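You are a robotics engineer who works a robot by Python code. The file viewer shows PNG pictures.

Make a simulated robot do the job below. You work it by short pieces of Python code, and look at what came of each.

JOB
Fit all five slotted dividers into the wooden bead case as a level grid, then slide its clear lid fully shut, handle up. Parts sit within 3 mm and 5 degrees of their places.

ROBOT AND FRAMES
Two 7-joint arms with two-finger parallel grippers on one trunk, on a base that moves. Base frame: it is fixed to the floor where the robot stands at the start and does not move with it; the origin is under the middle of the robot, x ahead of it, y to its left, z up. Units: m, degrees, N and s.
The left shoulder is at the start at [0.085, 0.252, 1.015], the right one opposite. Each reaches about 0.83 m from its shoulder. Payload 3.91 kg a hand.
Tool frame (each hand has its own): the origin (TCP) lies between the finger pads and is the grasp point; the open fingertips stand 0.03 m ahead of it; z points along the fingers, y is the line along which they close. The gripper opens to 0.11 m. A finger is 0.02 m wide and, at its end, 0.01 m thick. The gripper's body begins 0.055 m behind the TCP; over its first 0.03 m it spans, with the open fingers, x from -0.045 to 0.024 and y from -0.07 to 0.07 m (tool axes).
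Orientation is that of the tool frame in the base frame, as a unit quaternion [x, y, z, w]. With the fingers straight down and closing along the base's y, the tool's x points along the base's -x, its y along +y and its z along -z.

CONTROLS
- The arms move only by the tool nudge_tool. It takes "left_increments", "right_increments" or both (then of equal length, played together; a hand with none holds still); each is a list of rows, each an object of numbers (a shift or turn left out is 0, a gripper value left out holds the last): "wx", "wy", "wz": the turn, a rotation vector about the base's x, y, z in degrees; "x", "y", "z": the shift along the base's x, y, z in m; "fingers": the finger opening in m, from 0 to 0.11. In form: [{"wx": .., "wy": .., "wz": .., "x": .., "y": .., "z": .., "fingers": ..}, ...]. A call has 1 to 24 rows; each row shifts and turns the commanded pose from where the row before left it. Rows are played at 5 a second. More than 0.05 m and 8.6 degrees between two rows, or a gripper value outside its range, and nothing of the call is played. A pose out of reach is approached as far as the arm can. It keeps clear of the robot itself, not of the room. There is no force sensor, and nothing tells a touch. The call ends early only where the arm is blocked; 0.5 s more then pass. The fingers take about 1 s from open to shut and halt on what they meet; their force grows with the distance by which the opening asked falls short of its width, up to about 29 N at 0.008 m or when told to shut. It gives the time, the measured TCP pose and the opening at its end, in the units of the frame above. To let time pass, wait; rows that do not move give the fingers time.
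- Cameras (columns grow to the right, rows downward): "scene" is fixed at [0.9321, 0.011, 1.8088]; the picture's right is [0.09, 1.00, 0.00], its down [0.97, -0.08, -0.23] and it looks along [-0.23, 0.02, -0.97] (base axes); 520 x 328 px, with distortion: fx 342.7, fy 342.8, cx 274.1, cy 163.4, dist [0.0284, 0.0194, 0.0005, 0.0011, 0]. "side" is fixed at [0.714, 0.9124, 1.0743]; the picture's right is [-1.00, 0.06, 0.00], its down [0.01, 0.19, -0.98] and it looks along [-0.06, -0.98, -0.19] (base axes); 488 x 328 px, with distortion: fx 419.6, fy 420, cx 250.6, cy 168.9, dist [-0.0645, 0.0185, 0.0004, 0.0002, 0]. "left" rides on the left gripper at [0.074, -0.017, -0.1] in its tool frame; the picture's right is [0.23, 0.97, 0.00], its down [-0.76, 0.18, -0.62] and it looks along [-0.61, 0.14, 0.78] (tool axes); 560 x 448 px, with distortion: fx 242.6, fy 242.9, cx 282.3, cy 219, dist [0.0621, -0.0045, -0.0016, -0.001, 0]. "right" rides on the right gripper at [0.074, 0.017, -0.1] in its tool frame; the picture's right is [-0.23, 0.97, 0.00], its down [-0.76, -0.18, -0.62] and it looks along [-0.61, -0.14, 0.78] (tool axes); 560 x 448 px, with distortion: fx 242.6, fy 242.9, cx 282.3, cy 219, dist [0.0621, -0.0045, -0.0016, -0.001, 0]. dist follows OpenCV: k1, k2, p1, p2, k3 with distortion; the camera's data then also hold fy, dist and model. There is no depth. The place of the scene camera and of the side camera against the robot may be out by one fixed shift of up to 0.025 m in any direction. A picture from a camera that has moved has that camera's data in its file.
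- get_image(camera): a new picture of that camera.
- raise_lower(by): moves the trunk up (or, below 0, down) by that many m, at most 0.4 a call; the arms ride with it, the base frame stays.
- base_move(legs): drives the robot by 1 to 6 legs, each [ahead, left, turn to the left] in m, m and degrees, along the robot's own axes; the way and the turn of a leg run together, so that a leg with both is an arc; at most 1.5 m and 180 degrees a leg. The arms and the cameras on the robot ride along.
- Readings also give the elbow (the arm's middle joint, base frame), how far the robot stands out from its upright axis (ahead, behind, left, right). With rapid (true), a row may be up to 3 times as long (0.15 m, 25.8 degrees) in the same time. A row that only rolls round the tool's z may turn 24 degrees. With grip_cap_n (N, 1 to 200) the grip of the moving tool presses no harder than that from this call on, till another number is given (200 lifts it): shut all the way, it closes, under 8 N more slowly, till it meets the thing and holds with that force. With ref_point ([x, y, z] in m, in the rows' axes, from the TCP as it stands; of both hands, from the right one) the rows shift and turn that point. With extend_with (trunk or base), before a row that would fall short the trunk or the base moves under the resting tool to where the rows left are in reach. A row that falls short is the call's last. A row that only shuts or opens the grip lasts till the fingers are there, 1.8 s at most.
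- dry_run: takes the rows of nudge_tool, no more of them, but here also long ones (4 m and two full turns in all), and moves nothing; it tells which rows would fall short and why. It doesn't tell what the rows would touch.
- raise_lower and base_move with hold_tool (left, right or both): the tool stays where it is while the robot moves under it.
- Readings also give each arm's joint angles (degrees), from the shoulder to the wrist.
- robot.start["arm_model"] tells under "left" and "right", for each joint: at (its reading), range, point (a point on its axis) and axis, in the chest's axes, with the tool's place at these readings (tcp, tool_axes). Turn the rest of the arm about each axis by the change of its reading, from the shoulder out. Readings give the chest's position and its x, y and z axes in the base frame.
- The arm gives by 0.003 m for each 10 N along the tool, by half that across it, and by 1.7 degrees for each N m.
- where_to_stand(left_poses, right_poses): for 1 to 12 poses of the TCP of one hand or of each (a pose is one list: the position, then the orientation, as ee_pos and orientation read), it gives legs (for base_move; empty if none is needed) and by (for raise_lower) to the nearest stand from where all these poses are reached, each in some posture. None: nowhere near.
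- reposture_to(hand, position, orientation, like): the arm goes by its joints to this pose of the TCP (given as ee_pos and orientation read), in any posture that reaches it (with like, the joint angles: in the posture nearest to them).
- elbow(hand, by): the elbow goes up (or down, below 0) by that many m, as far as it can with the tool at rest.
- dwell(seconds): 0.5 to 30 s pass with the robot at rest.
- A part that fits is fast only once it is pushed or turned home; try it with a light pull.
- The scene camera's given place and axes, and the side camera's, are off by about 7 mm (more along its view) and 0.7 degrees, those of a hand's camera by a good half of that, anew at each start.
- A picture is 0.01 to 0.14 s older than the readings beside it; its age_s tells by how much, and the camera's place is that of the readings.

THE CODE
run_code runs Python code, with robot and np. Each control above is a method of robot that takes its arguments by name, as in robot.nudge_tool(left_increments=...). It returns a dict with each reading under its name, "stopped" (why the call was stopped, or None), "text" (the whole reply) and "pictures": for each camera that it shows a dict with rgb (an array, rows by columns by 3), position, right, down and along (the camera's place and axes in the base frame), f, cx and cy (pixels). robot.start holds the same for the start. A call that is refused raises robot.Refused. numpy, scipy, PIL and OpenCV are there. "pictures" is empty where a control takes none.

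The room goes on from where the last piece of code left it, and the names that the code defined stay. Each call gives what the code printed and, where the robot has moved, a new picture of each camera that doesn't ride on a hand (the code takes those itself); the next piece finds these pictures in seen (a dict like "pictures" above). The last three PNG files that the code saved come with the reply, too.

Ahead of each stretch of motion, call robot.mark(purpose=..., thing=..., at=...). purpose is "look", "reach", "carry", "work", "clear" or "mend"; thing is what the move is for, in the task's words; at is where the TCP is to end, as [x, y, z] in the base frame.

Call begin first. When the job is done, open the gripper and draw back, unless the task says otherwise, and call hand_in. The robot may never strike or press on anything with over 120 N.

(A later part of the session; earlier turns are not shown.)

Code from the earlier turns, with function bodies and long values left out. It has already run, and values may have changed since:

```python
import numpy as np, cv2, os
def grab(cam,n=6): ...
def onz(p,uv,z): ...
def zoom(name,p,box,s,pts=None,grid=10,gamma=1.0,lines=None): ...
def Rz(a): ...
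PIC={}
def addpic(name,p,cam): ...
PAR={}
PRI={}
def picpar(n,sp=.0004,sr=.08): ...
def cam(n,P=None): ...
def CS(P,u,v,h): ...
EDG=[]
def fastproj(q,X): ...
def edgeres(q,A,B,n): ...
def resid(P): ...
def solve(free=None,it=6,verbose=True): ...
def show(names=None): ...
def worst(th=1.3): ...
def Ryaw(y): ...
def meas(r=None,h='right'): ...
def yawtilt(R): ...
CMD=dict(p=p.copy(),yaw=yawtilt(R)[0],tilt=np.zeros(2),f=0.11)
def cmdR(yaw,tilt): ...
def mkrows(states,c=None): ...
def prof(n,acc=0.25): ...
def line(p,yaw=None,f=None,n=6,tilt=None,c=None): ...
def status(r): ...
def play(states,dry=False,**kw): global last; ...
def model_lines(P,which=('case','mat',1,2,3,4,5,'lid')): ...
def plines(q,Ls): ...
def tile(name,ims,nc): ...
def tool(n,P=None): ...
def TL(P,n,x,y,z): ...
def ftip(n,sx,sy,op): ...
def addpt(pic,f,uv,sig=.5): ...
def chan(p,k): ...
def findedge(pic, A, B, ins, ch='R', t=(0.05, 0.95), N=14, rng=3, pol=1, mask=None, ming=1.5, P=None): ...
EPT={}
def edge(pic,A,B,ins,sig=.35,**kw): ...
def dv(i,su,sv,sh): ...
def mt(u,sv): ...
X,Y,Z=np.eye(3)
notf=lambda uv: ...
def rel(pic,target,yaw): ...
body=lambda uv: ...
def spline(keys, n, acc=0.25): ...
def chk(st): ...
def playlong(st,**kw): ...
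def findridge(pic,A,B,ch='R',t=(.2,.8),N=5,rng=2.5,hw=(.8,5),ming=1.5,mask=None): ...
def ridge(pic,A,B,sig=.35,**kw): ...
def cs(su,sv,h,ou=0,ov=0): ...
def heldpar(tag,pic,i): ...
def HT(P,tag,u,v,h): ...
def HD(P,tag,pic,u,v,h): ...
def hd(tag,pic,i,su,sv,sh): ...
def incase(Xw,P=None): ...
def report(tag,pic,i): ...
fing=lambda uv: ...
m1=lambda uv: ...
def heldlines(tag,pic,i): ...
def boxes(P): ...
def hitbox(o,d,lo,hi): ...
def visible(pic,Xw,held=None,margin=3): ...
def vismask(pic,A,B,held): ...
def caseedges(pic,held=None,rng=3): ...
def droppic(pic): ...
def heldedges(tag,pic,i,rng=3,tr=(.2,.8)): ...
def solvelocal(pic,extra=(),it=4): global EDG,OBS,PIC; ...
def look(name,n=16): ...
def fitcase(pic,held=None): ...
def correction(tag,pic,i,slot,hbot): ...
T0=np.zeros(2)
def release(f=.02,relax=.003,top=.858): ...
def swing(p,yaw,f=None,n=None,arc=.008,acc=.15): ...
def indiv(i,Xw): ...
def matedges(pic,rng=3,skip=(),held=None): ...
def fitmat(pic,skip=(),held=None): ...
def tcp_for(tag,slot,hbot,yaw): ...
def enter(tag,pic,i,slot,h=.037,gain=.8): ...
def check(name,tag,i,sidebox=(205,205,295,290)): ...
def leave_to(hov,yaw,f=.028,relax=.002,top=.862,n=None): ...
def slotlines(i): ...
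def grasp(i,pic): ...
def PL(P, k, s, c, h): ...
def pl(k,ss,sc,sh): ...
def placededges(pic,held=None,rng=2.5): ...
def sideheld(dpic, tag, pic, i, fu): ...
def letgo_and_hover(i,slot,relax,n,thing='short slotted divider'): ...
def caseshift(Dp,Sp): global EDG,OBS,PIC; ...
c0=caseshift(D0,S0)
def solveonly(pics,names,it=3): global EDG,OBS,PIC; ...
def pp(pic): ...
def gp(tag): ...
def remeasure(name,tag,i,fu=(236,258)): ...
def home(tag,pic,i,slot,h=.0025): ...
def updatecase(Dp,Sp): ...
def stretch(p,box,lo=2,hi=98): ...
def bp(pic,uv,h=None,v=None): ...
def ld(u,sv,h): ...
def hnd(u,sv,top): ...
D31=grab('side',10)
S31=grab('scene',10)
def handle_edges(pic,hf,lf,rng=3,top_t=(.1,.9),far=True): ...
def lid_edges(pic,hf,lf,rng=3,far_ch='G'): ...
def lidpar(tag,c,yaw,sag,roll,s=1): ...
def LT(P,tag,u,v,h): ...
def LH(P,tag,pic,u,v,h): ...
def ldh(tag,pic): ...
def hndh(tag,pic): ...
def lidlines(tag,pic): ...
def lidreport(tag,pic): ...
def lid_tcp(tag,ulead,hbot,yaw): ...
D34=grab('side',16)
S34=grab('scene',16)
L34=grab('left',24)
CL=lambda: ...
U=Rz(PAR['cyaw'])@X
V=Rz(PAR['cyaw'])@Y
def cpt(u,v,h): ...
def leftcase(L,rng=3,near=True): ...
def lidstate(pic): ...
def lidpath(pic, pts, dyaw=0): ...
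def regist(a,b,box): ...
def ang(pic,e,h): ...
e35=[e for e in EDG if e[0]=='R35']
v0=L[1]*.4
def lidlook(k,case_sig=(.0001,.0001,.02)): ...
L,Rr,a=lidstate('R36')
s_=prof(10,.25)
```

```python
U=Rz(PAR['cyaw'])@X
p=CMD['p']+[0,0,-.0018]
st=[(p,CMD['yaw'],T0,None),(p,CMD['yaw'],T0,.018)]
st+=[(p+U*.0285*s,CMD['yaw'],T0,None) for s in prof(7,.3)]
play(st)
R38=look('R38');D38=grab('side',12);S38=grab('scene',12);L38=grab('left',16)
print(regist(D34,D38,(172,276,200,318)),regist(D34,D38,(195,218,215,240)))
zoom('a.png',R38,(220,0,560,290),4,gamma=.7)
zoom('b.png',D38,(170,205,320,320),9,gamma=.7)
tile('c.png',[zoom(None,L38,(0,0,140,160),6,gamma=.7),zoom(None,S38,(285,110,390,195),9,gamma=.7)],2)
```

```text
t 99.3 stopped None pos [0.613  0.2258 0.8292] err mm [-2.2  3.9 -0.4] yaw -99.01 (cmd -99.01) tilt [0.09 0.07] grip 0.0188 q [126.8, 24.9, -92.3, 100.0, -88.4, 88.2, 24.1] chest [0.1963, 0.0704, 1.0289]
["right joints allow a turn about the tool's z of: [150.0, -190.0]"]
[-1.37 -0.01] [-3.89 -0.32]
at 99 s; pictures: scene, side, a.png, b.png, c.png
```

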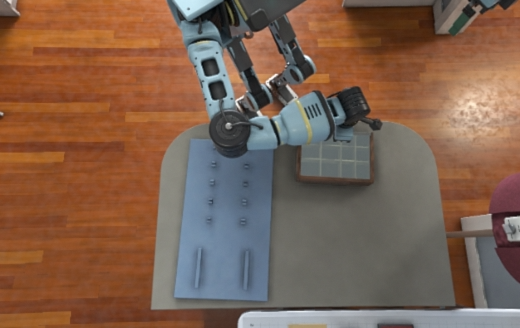

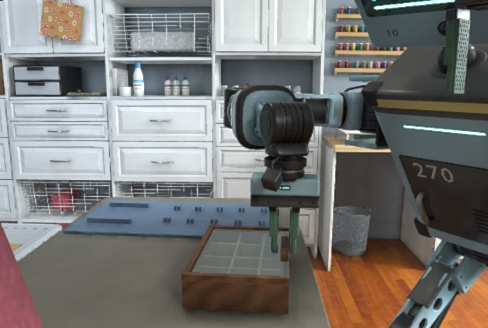

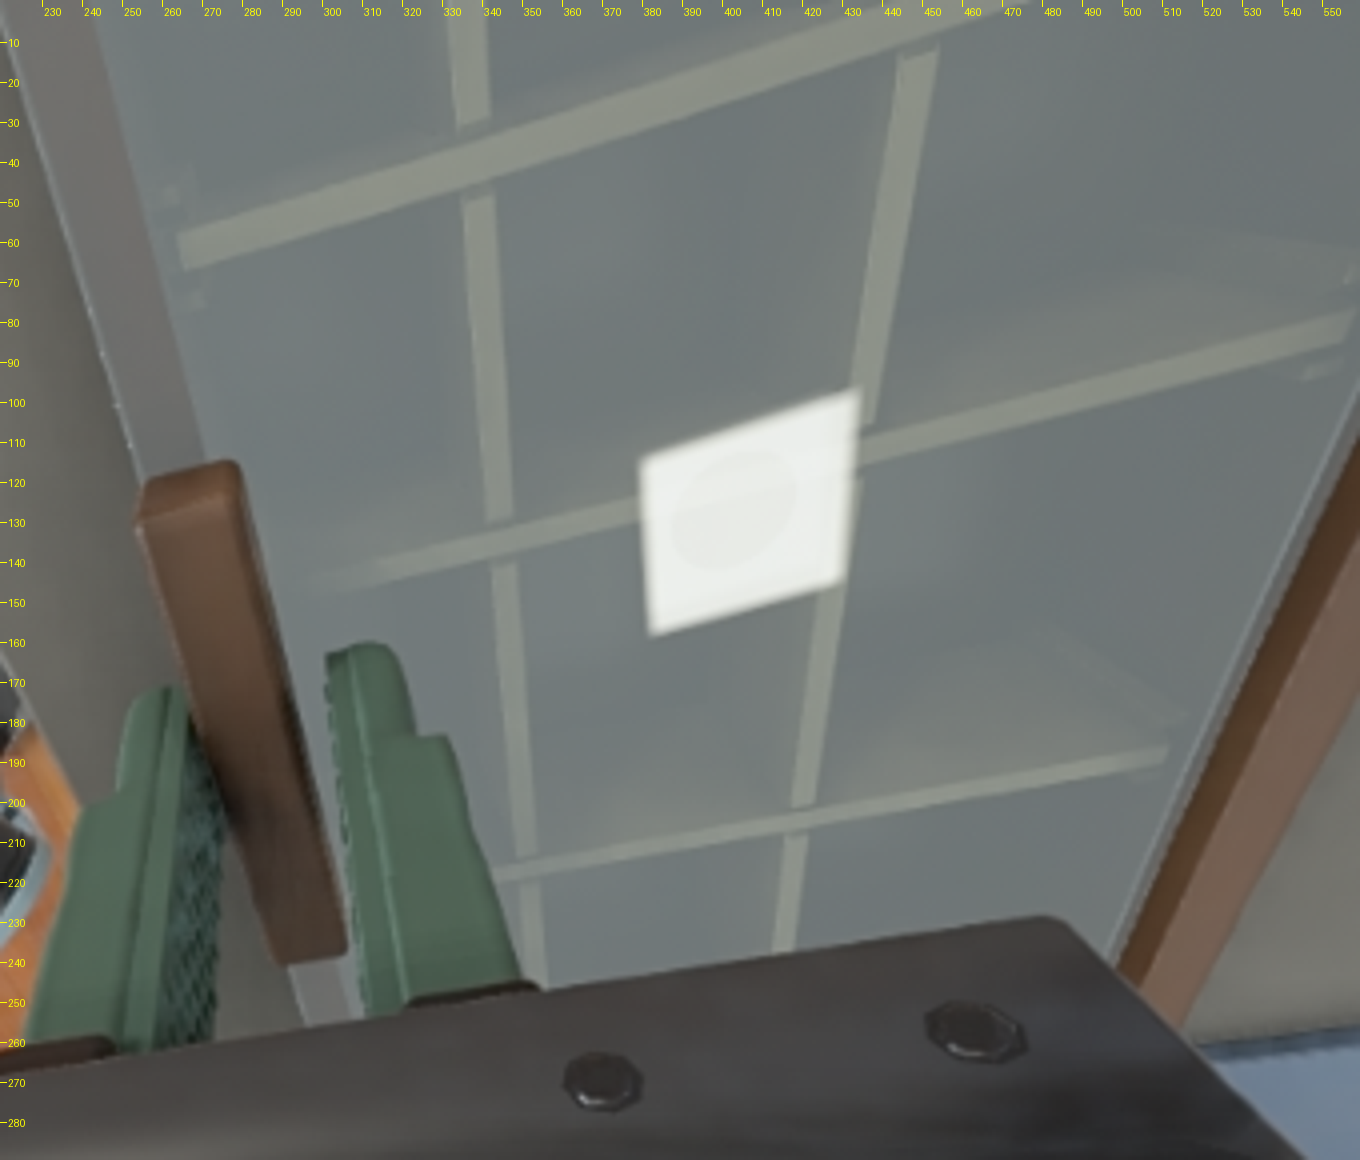

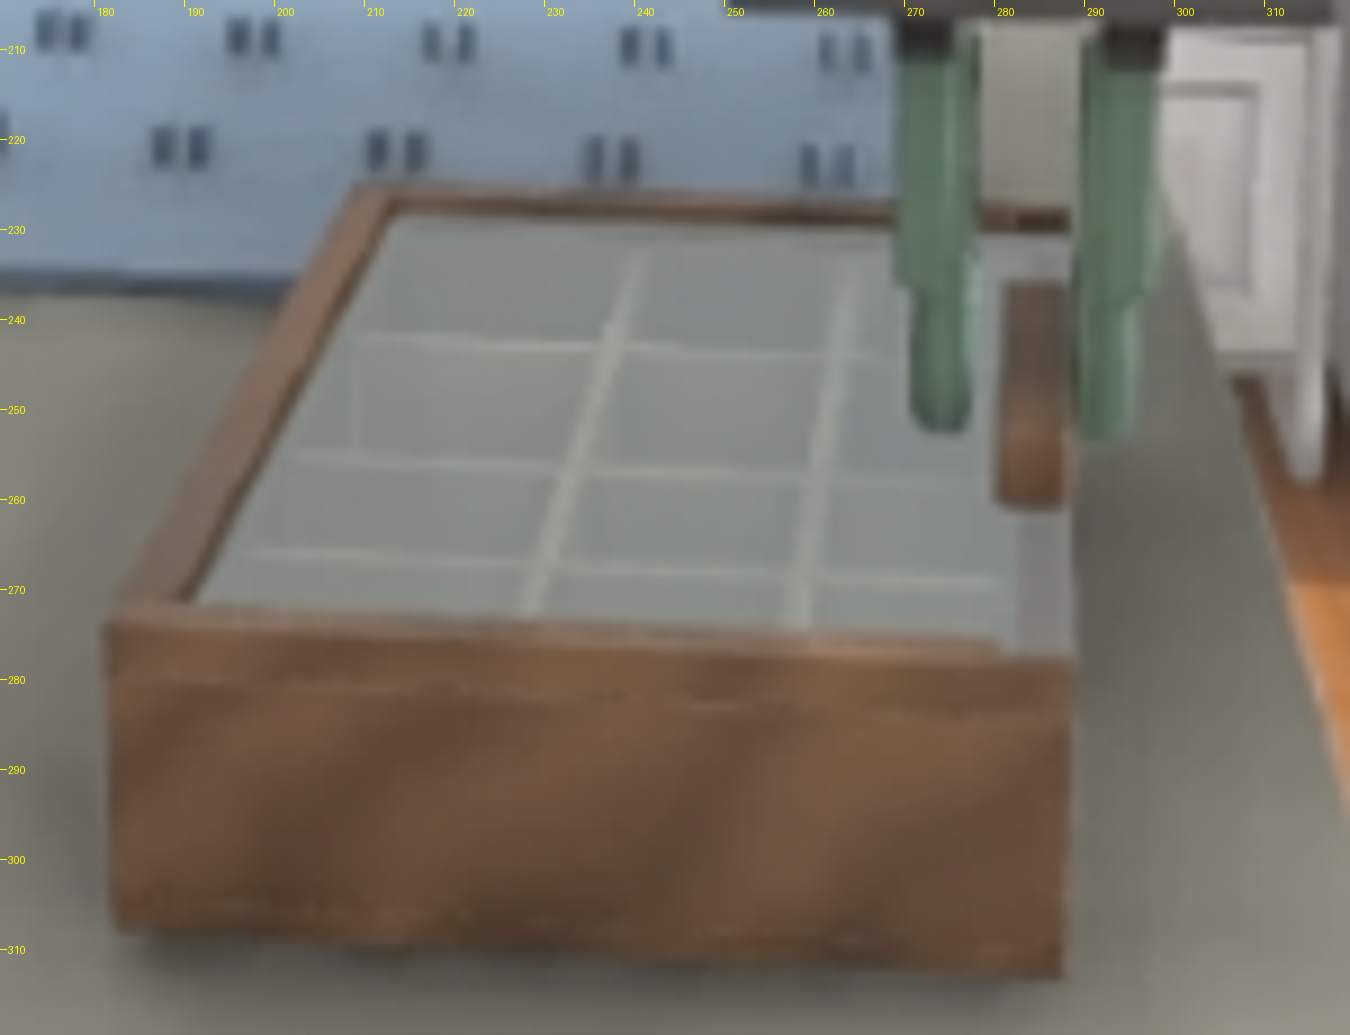

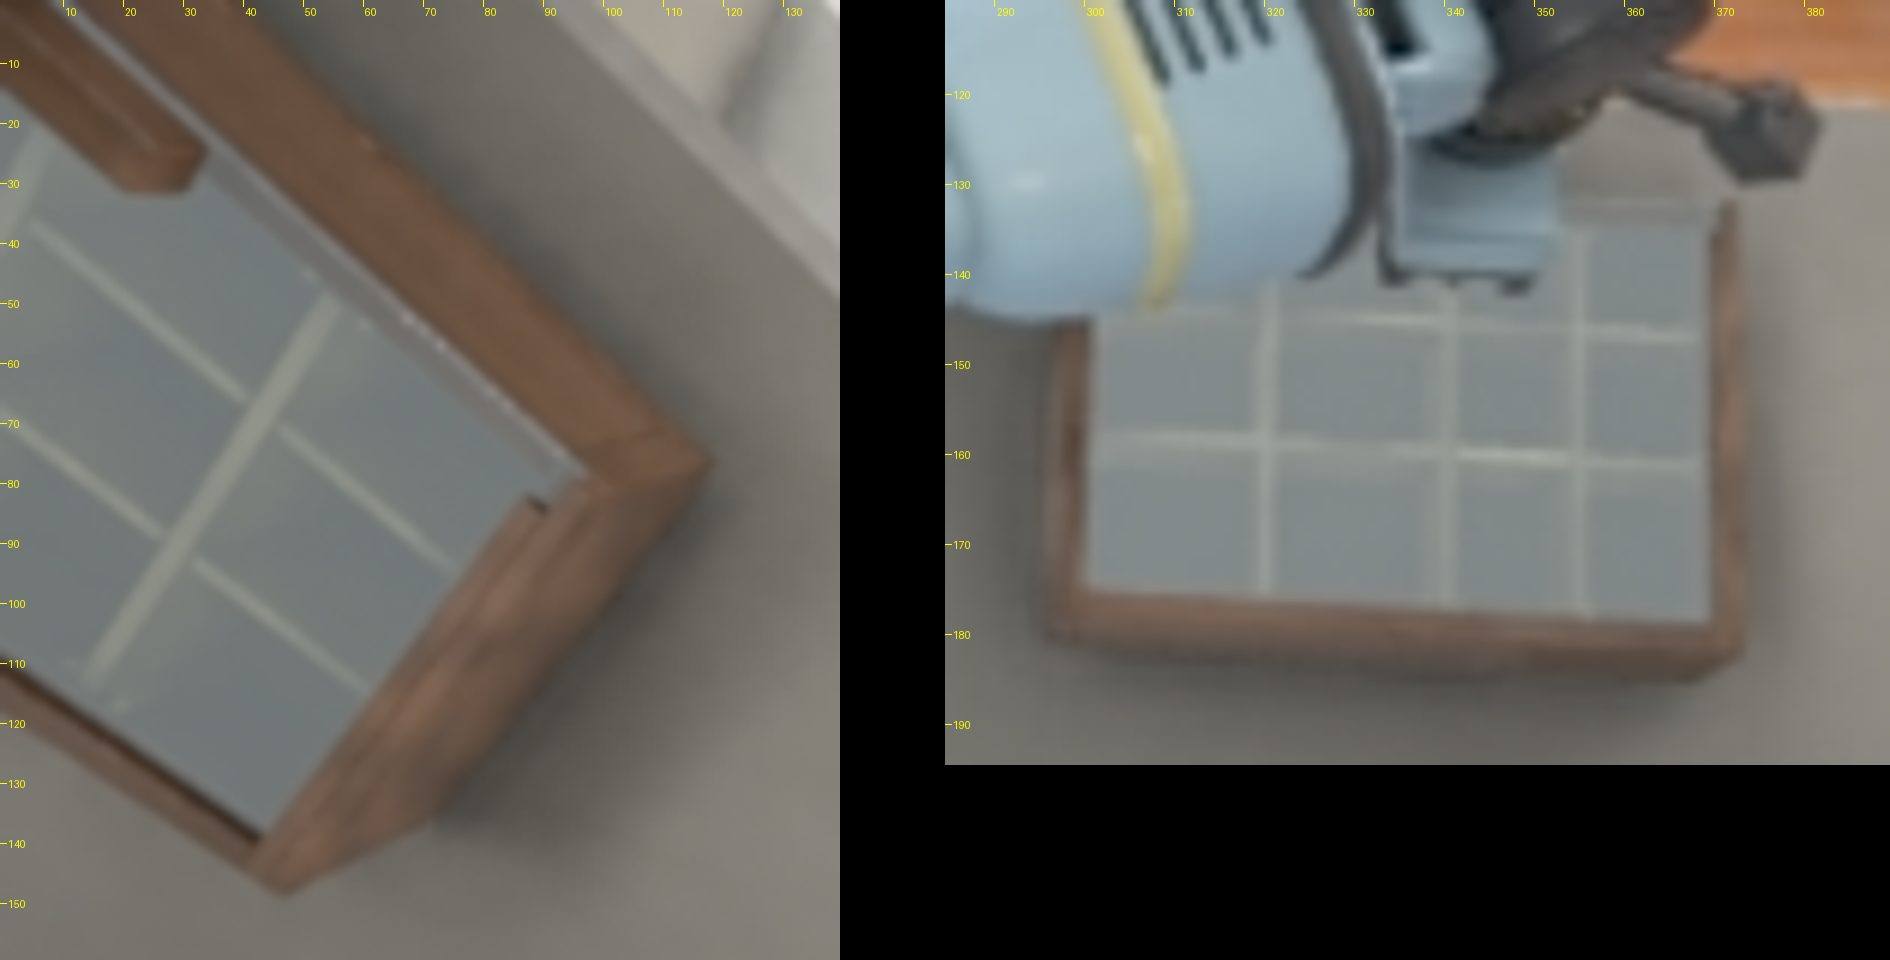

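```python
PAR['cx']+=.0022;PAR['cy']-=.0003
def shutgap(Rn):
    for i in range(3): PRI[f'{Rn}_p{i}']=(0,.002);PRI[f'{Rn}_r{i}']=(0,np.radians(.25))
    U=Rz(PAR['cyaw'])@X
    for rng in(4,2):
        droppic(Rn);placededges(Rn,None,rng)
        m=lambda uv: uv[0]>505 and uv[1]<225+(uv[0]-490)*.8
        edge(Rn,cs(1,-1,'H',1),cs(1,1,'H',1),U,ch='B',N=40,rng=rng,mask=m,t=(.01,.5),ming=3)
        edge(Rn,cs(1,-1,'H'),cs(1,1,'H'),U,ch='R',N=40,rng=rng,mask=m,t=(.01,.5),ming=3)
        solvelocal(Rn)
    ht=PAR['hn']+.0032
    e=findedge(Rn,cpt(PAR['a']-.0005,-.1,ht),cpt(PAR['a']-.0005,0,ht),-U,ch='B',N=20,rng=4,mask=lambda uv:uv[1]<232)
    lead=np.array([bp(Rn,uv,h=ht) for uv in e]);print('front edge u',lead[:,0].mean().round(2),lead[:,0].std().round(2),'far wall at',round(PAR['a']*1000,2))
    e2=findedge(Rn,cpt(-.0795,.045,ht),cpt(-.0795,.075,ht),U,ch='B',N=10,rng=5)
    rear=np.array([bp(Rn,uv,h=ht) for uv in e2]);print('back edge u',rear[:,0].mean().round(2),'front wall outside at',round(-(PAR['a']+PAR['w'])*1000,2))
    zoom('a.png',PIC[Rn],(470,90,560,270),7,gamma=.7,pts=list(e)+EPT[Rn],lines=plines(cam(Rn),[(CS(PAR,PAR['a'],-.1,h),CS(PAR,PAR['a'],0,h)) for h in(ht,)]))
shutgap('R38')
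```

```text
rms 0.5756450862042664 108
rms 0.4641405850241249 107
front edge u 70.31 0.1 far wall at 69.72
back edge u -79.17 front wall outside at -79.35
at 99 s; pictures: a.png
```

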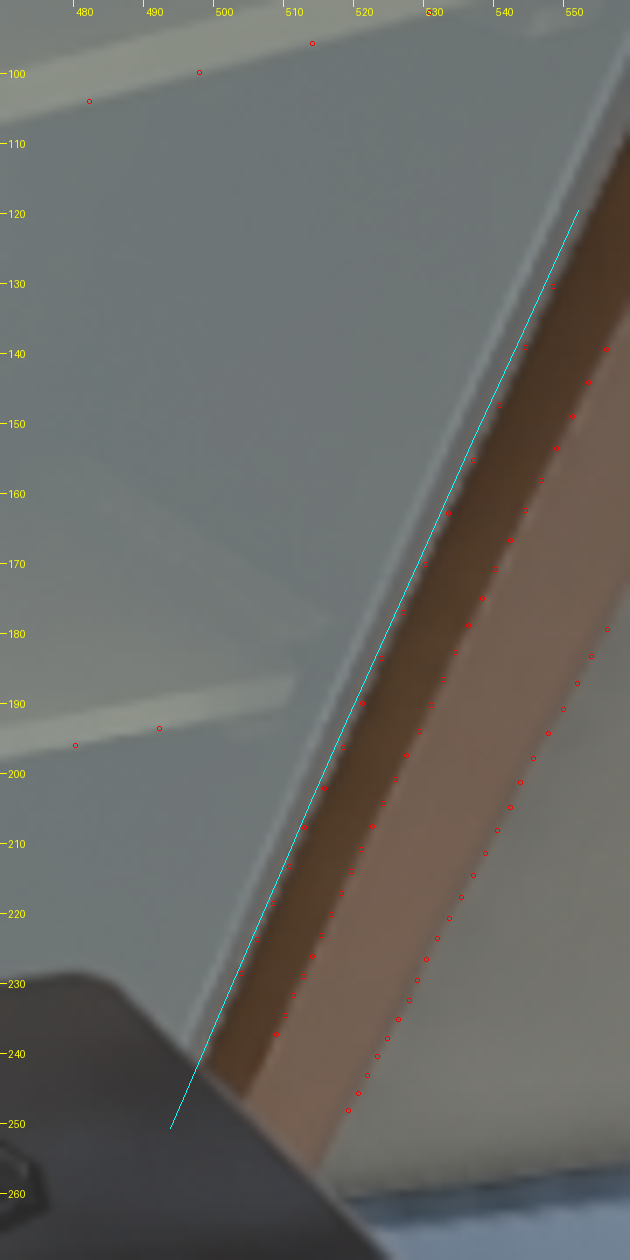

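```python
p0=CMD['p'].copy();U=Rz(PAR['cyaw'])@X
end=np.array([.555,.17,.95])
robot.mark(purpose='clear',thing='clear lid',at=end.tolist())
p1=p0-U*.003
st=[(p1,CMD['yaw'],T0,.022),(p1+[0,0,.006],CMD['yaw'],T0,.03),(p1+[0,0,.02],CMD['yaw'],T0,.04)]
p2=p1+[0,0,.02]
for k,s in enumerate([.18,.38,.58,.76,.9,.97,1.]):
    st.append((np.r_[p2[:2]+(end[:2]-p2[:2])*s**2,p2[2]+(end[2]-p2[2])*s],CMD['yaw'],T0,min(.11,.055+.012*k)))
chk(st);play(st)
R39=look('R39');D39=grab('side',12);S39=grab('scene',12);L39=grab('left',12)
print('left view, lid and case against before',regist(L38,L39,(0,40,125,155)),regist(L38,L39,(10,10,60,45)))
zoom('a.png',R39,(220,0,560,290),4,gamma=.7)
zoom('b.png',D39,(170,205,320,320),9,gamma=.7)
tile('c.png',[zoom(None,L39,(0,0,140,160),6,gamma=.7),zoom(None,S39,(285,110,390,195),9,gamma=.7)],2)
```

```text
10 max step 0.026 max turn 0.0
t 101.6 stopped None pos [0.5536 0.1751 0.9494] err mm [-1.4  5.1 -0.6] yaw -98.92 (cmd -99.01) tilt [-0.09 -0.07] grip 0.1102 q [139.4, 29.5, -83.5, 113.7, -72.9, 97.4, 35.0] chest [0.1965, 0.0711, 1.0253]
["right joints allow a turn about the tool's z of: [150.0, -210.0]"]
left view, lid and case against before [ 0.22 -0.05] [ 0.56 -0.02]
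at 102 s; pictures: scene, side, a.png, b.png, c.png
```

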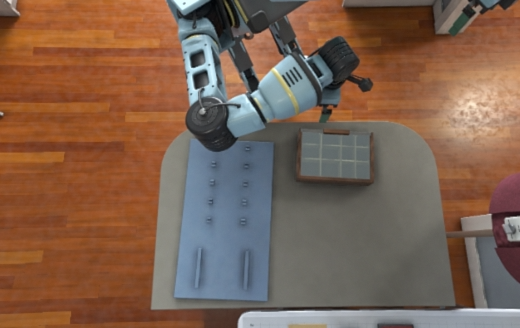

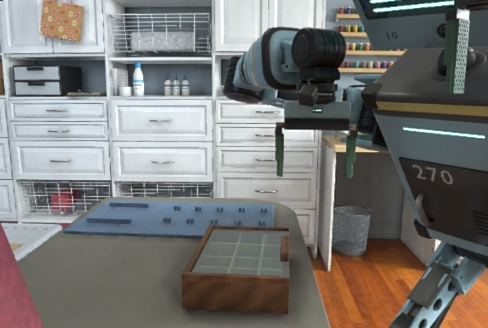

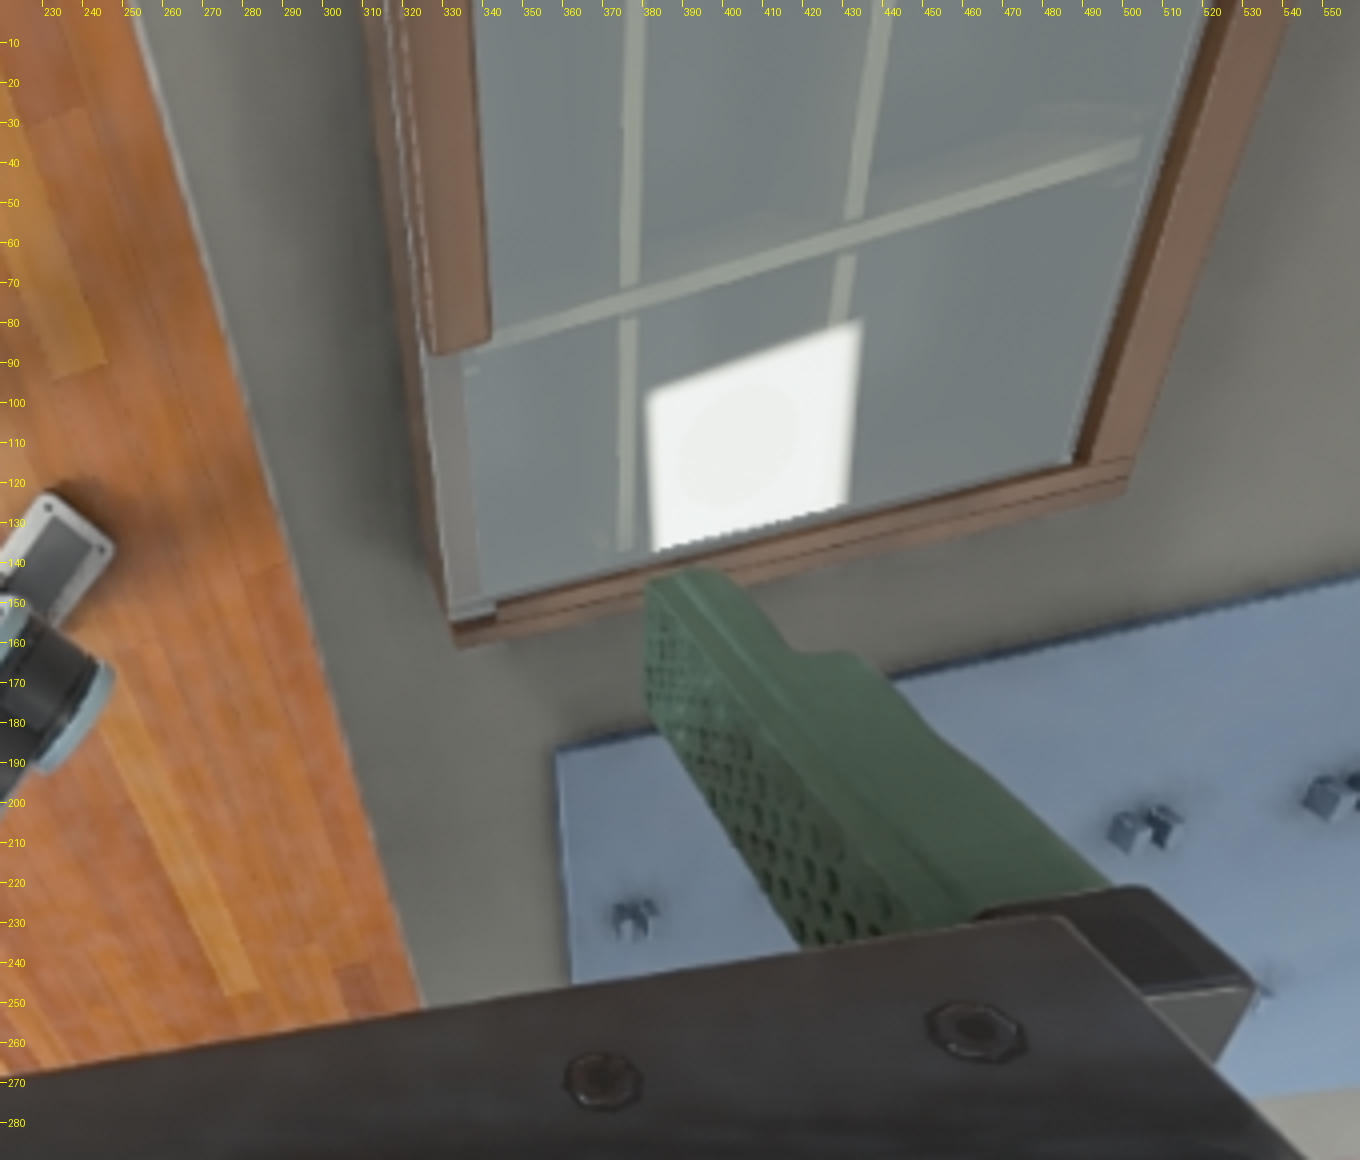

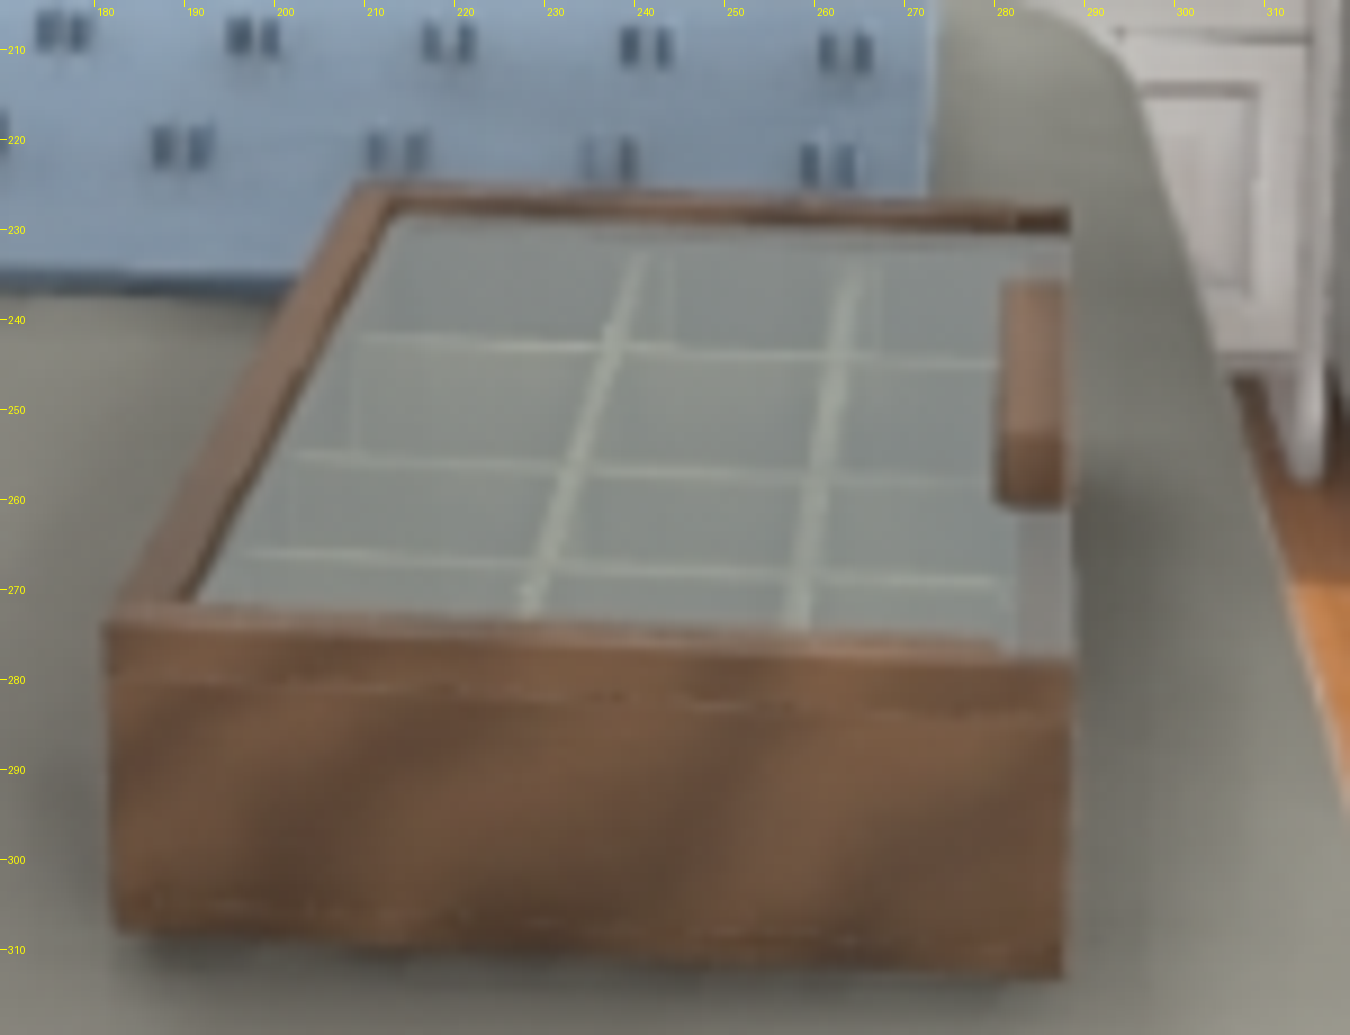

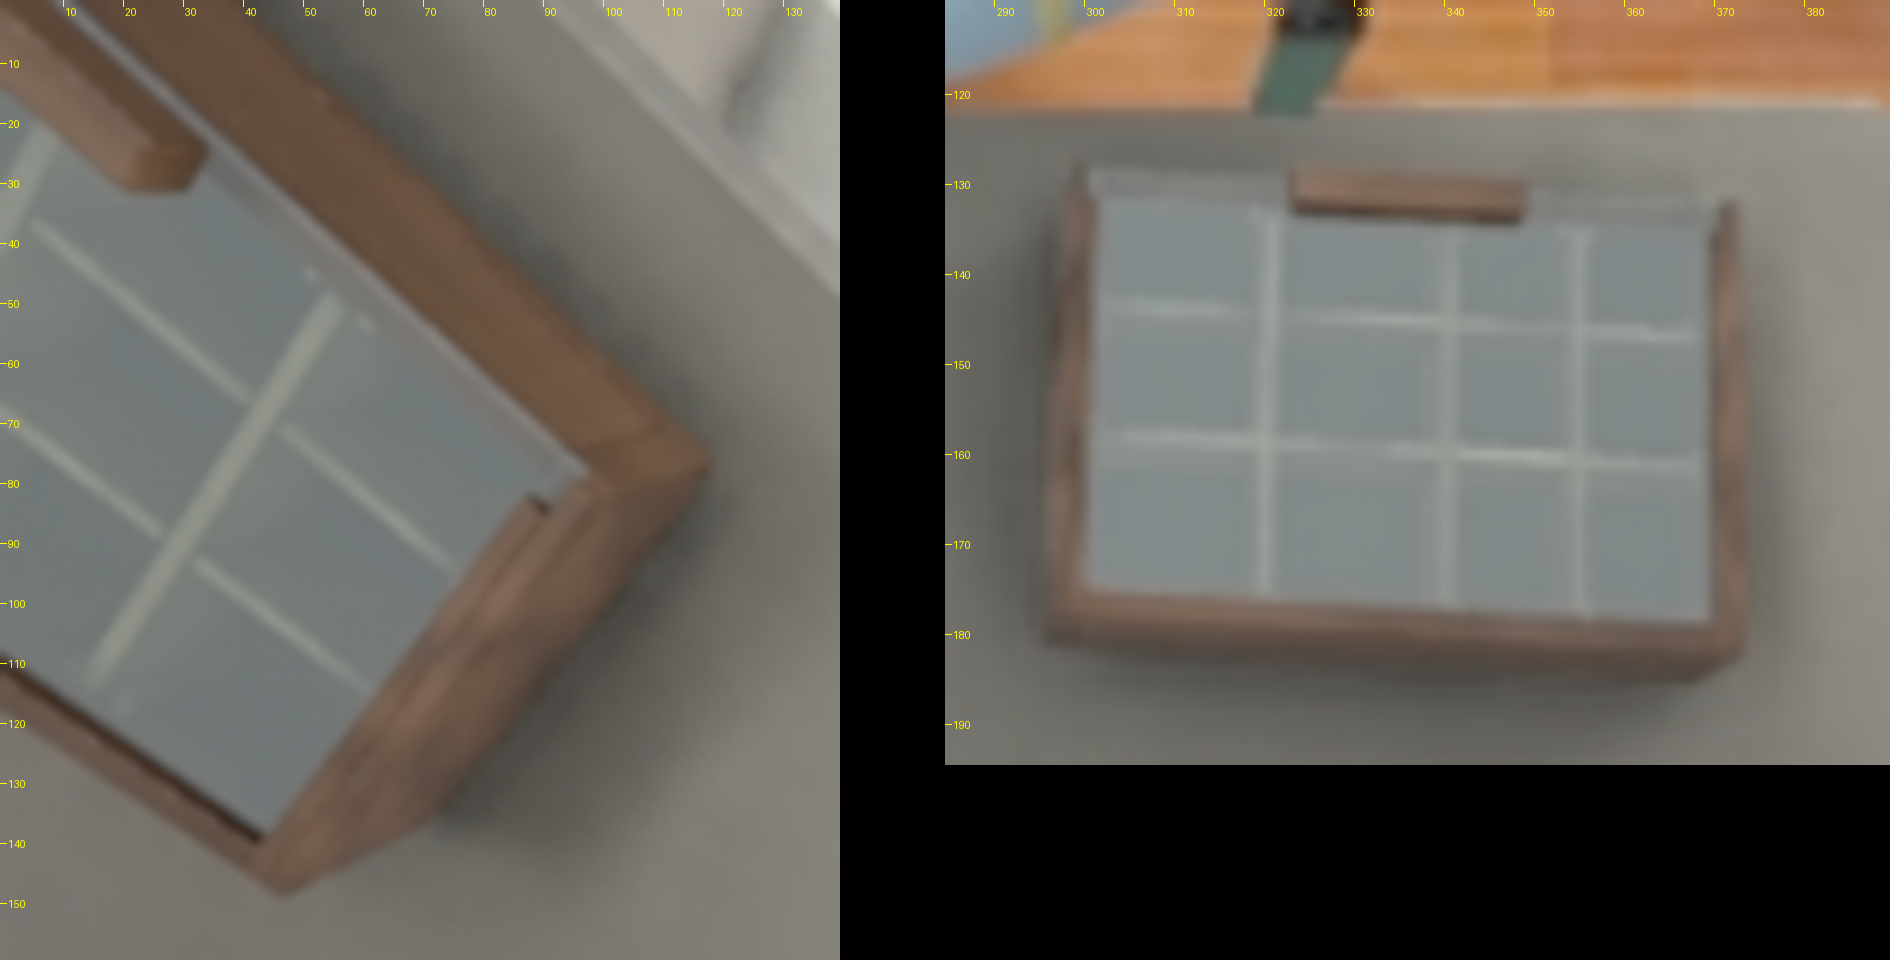

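Request:
hand_in()

```text
Handed in.
```

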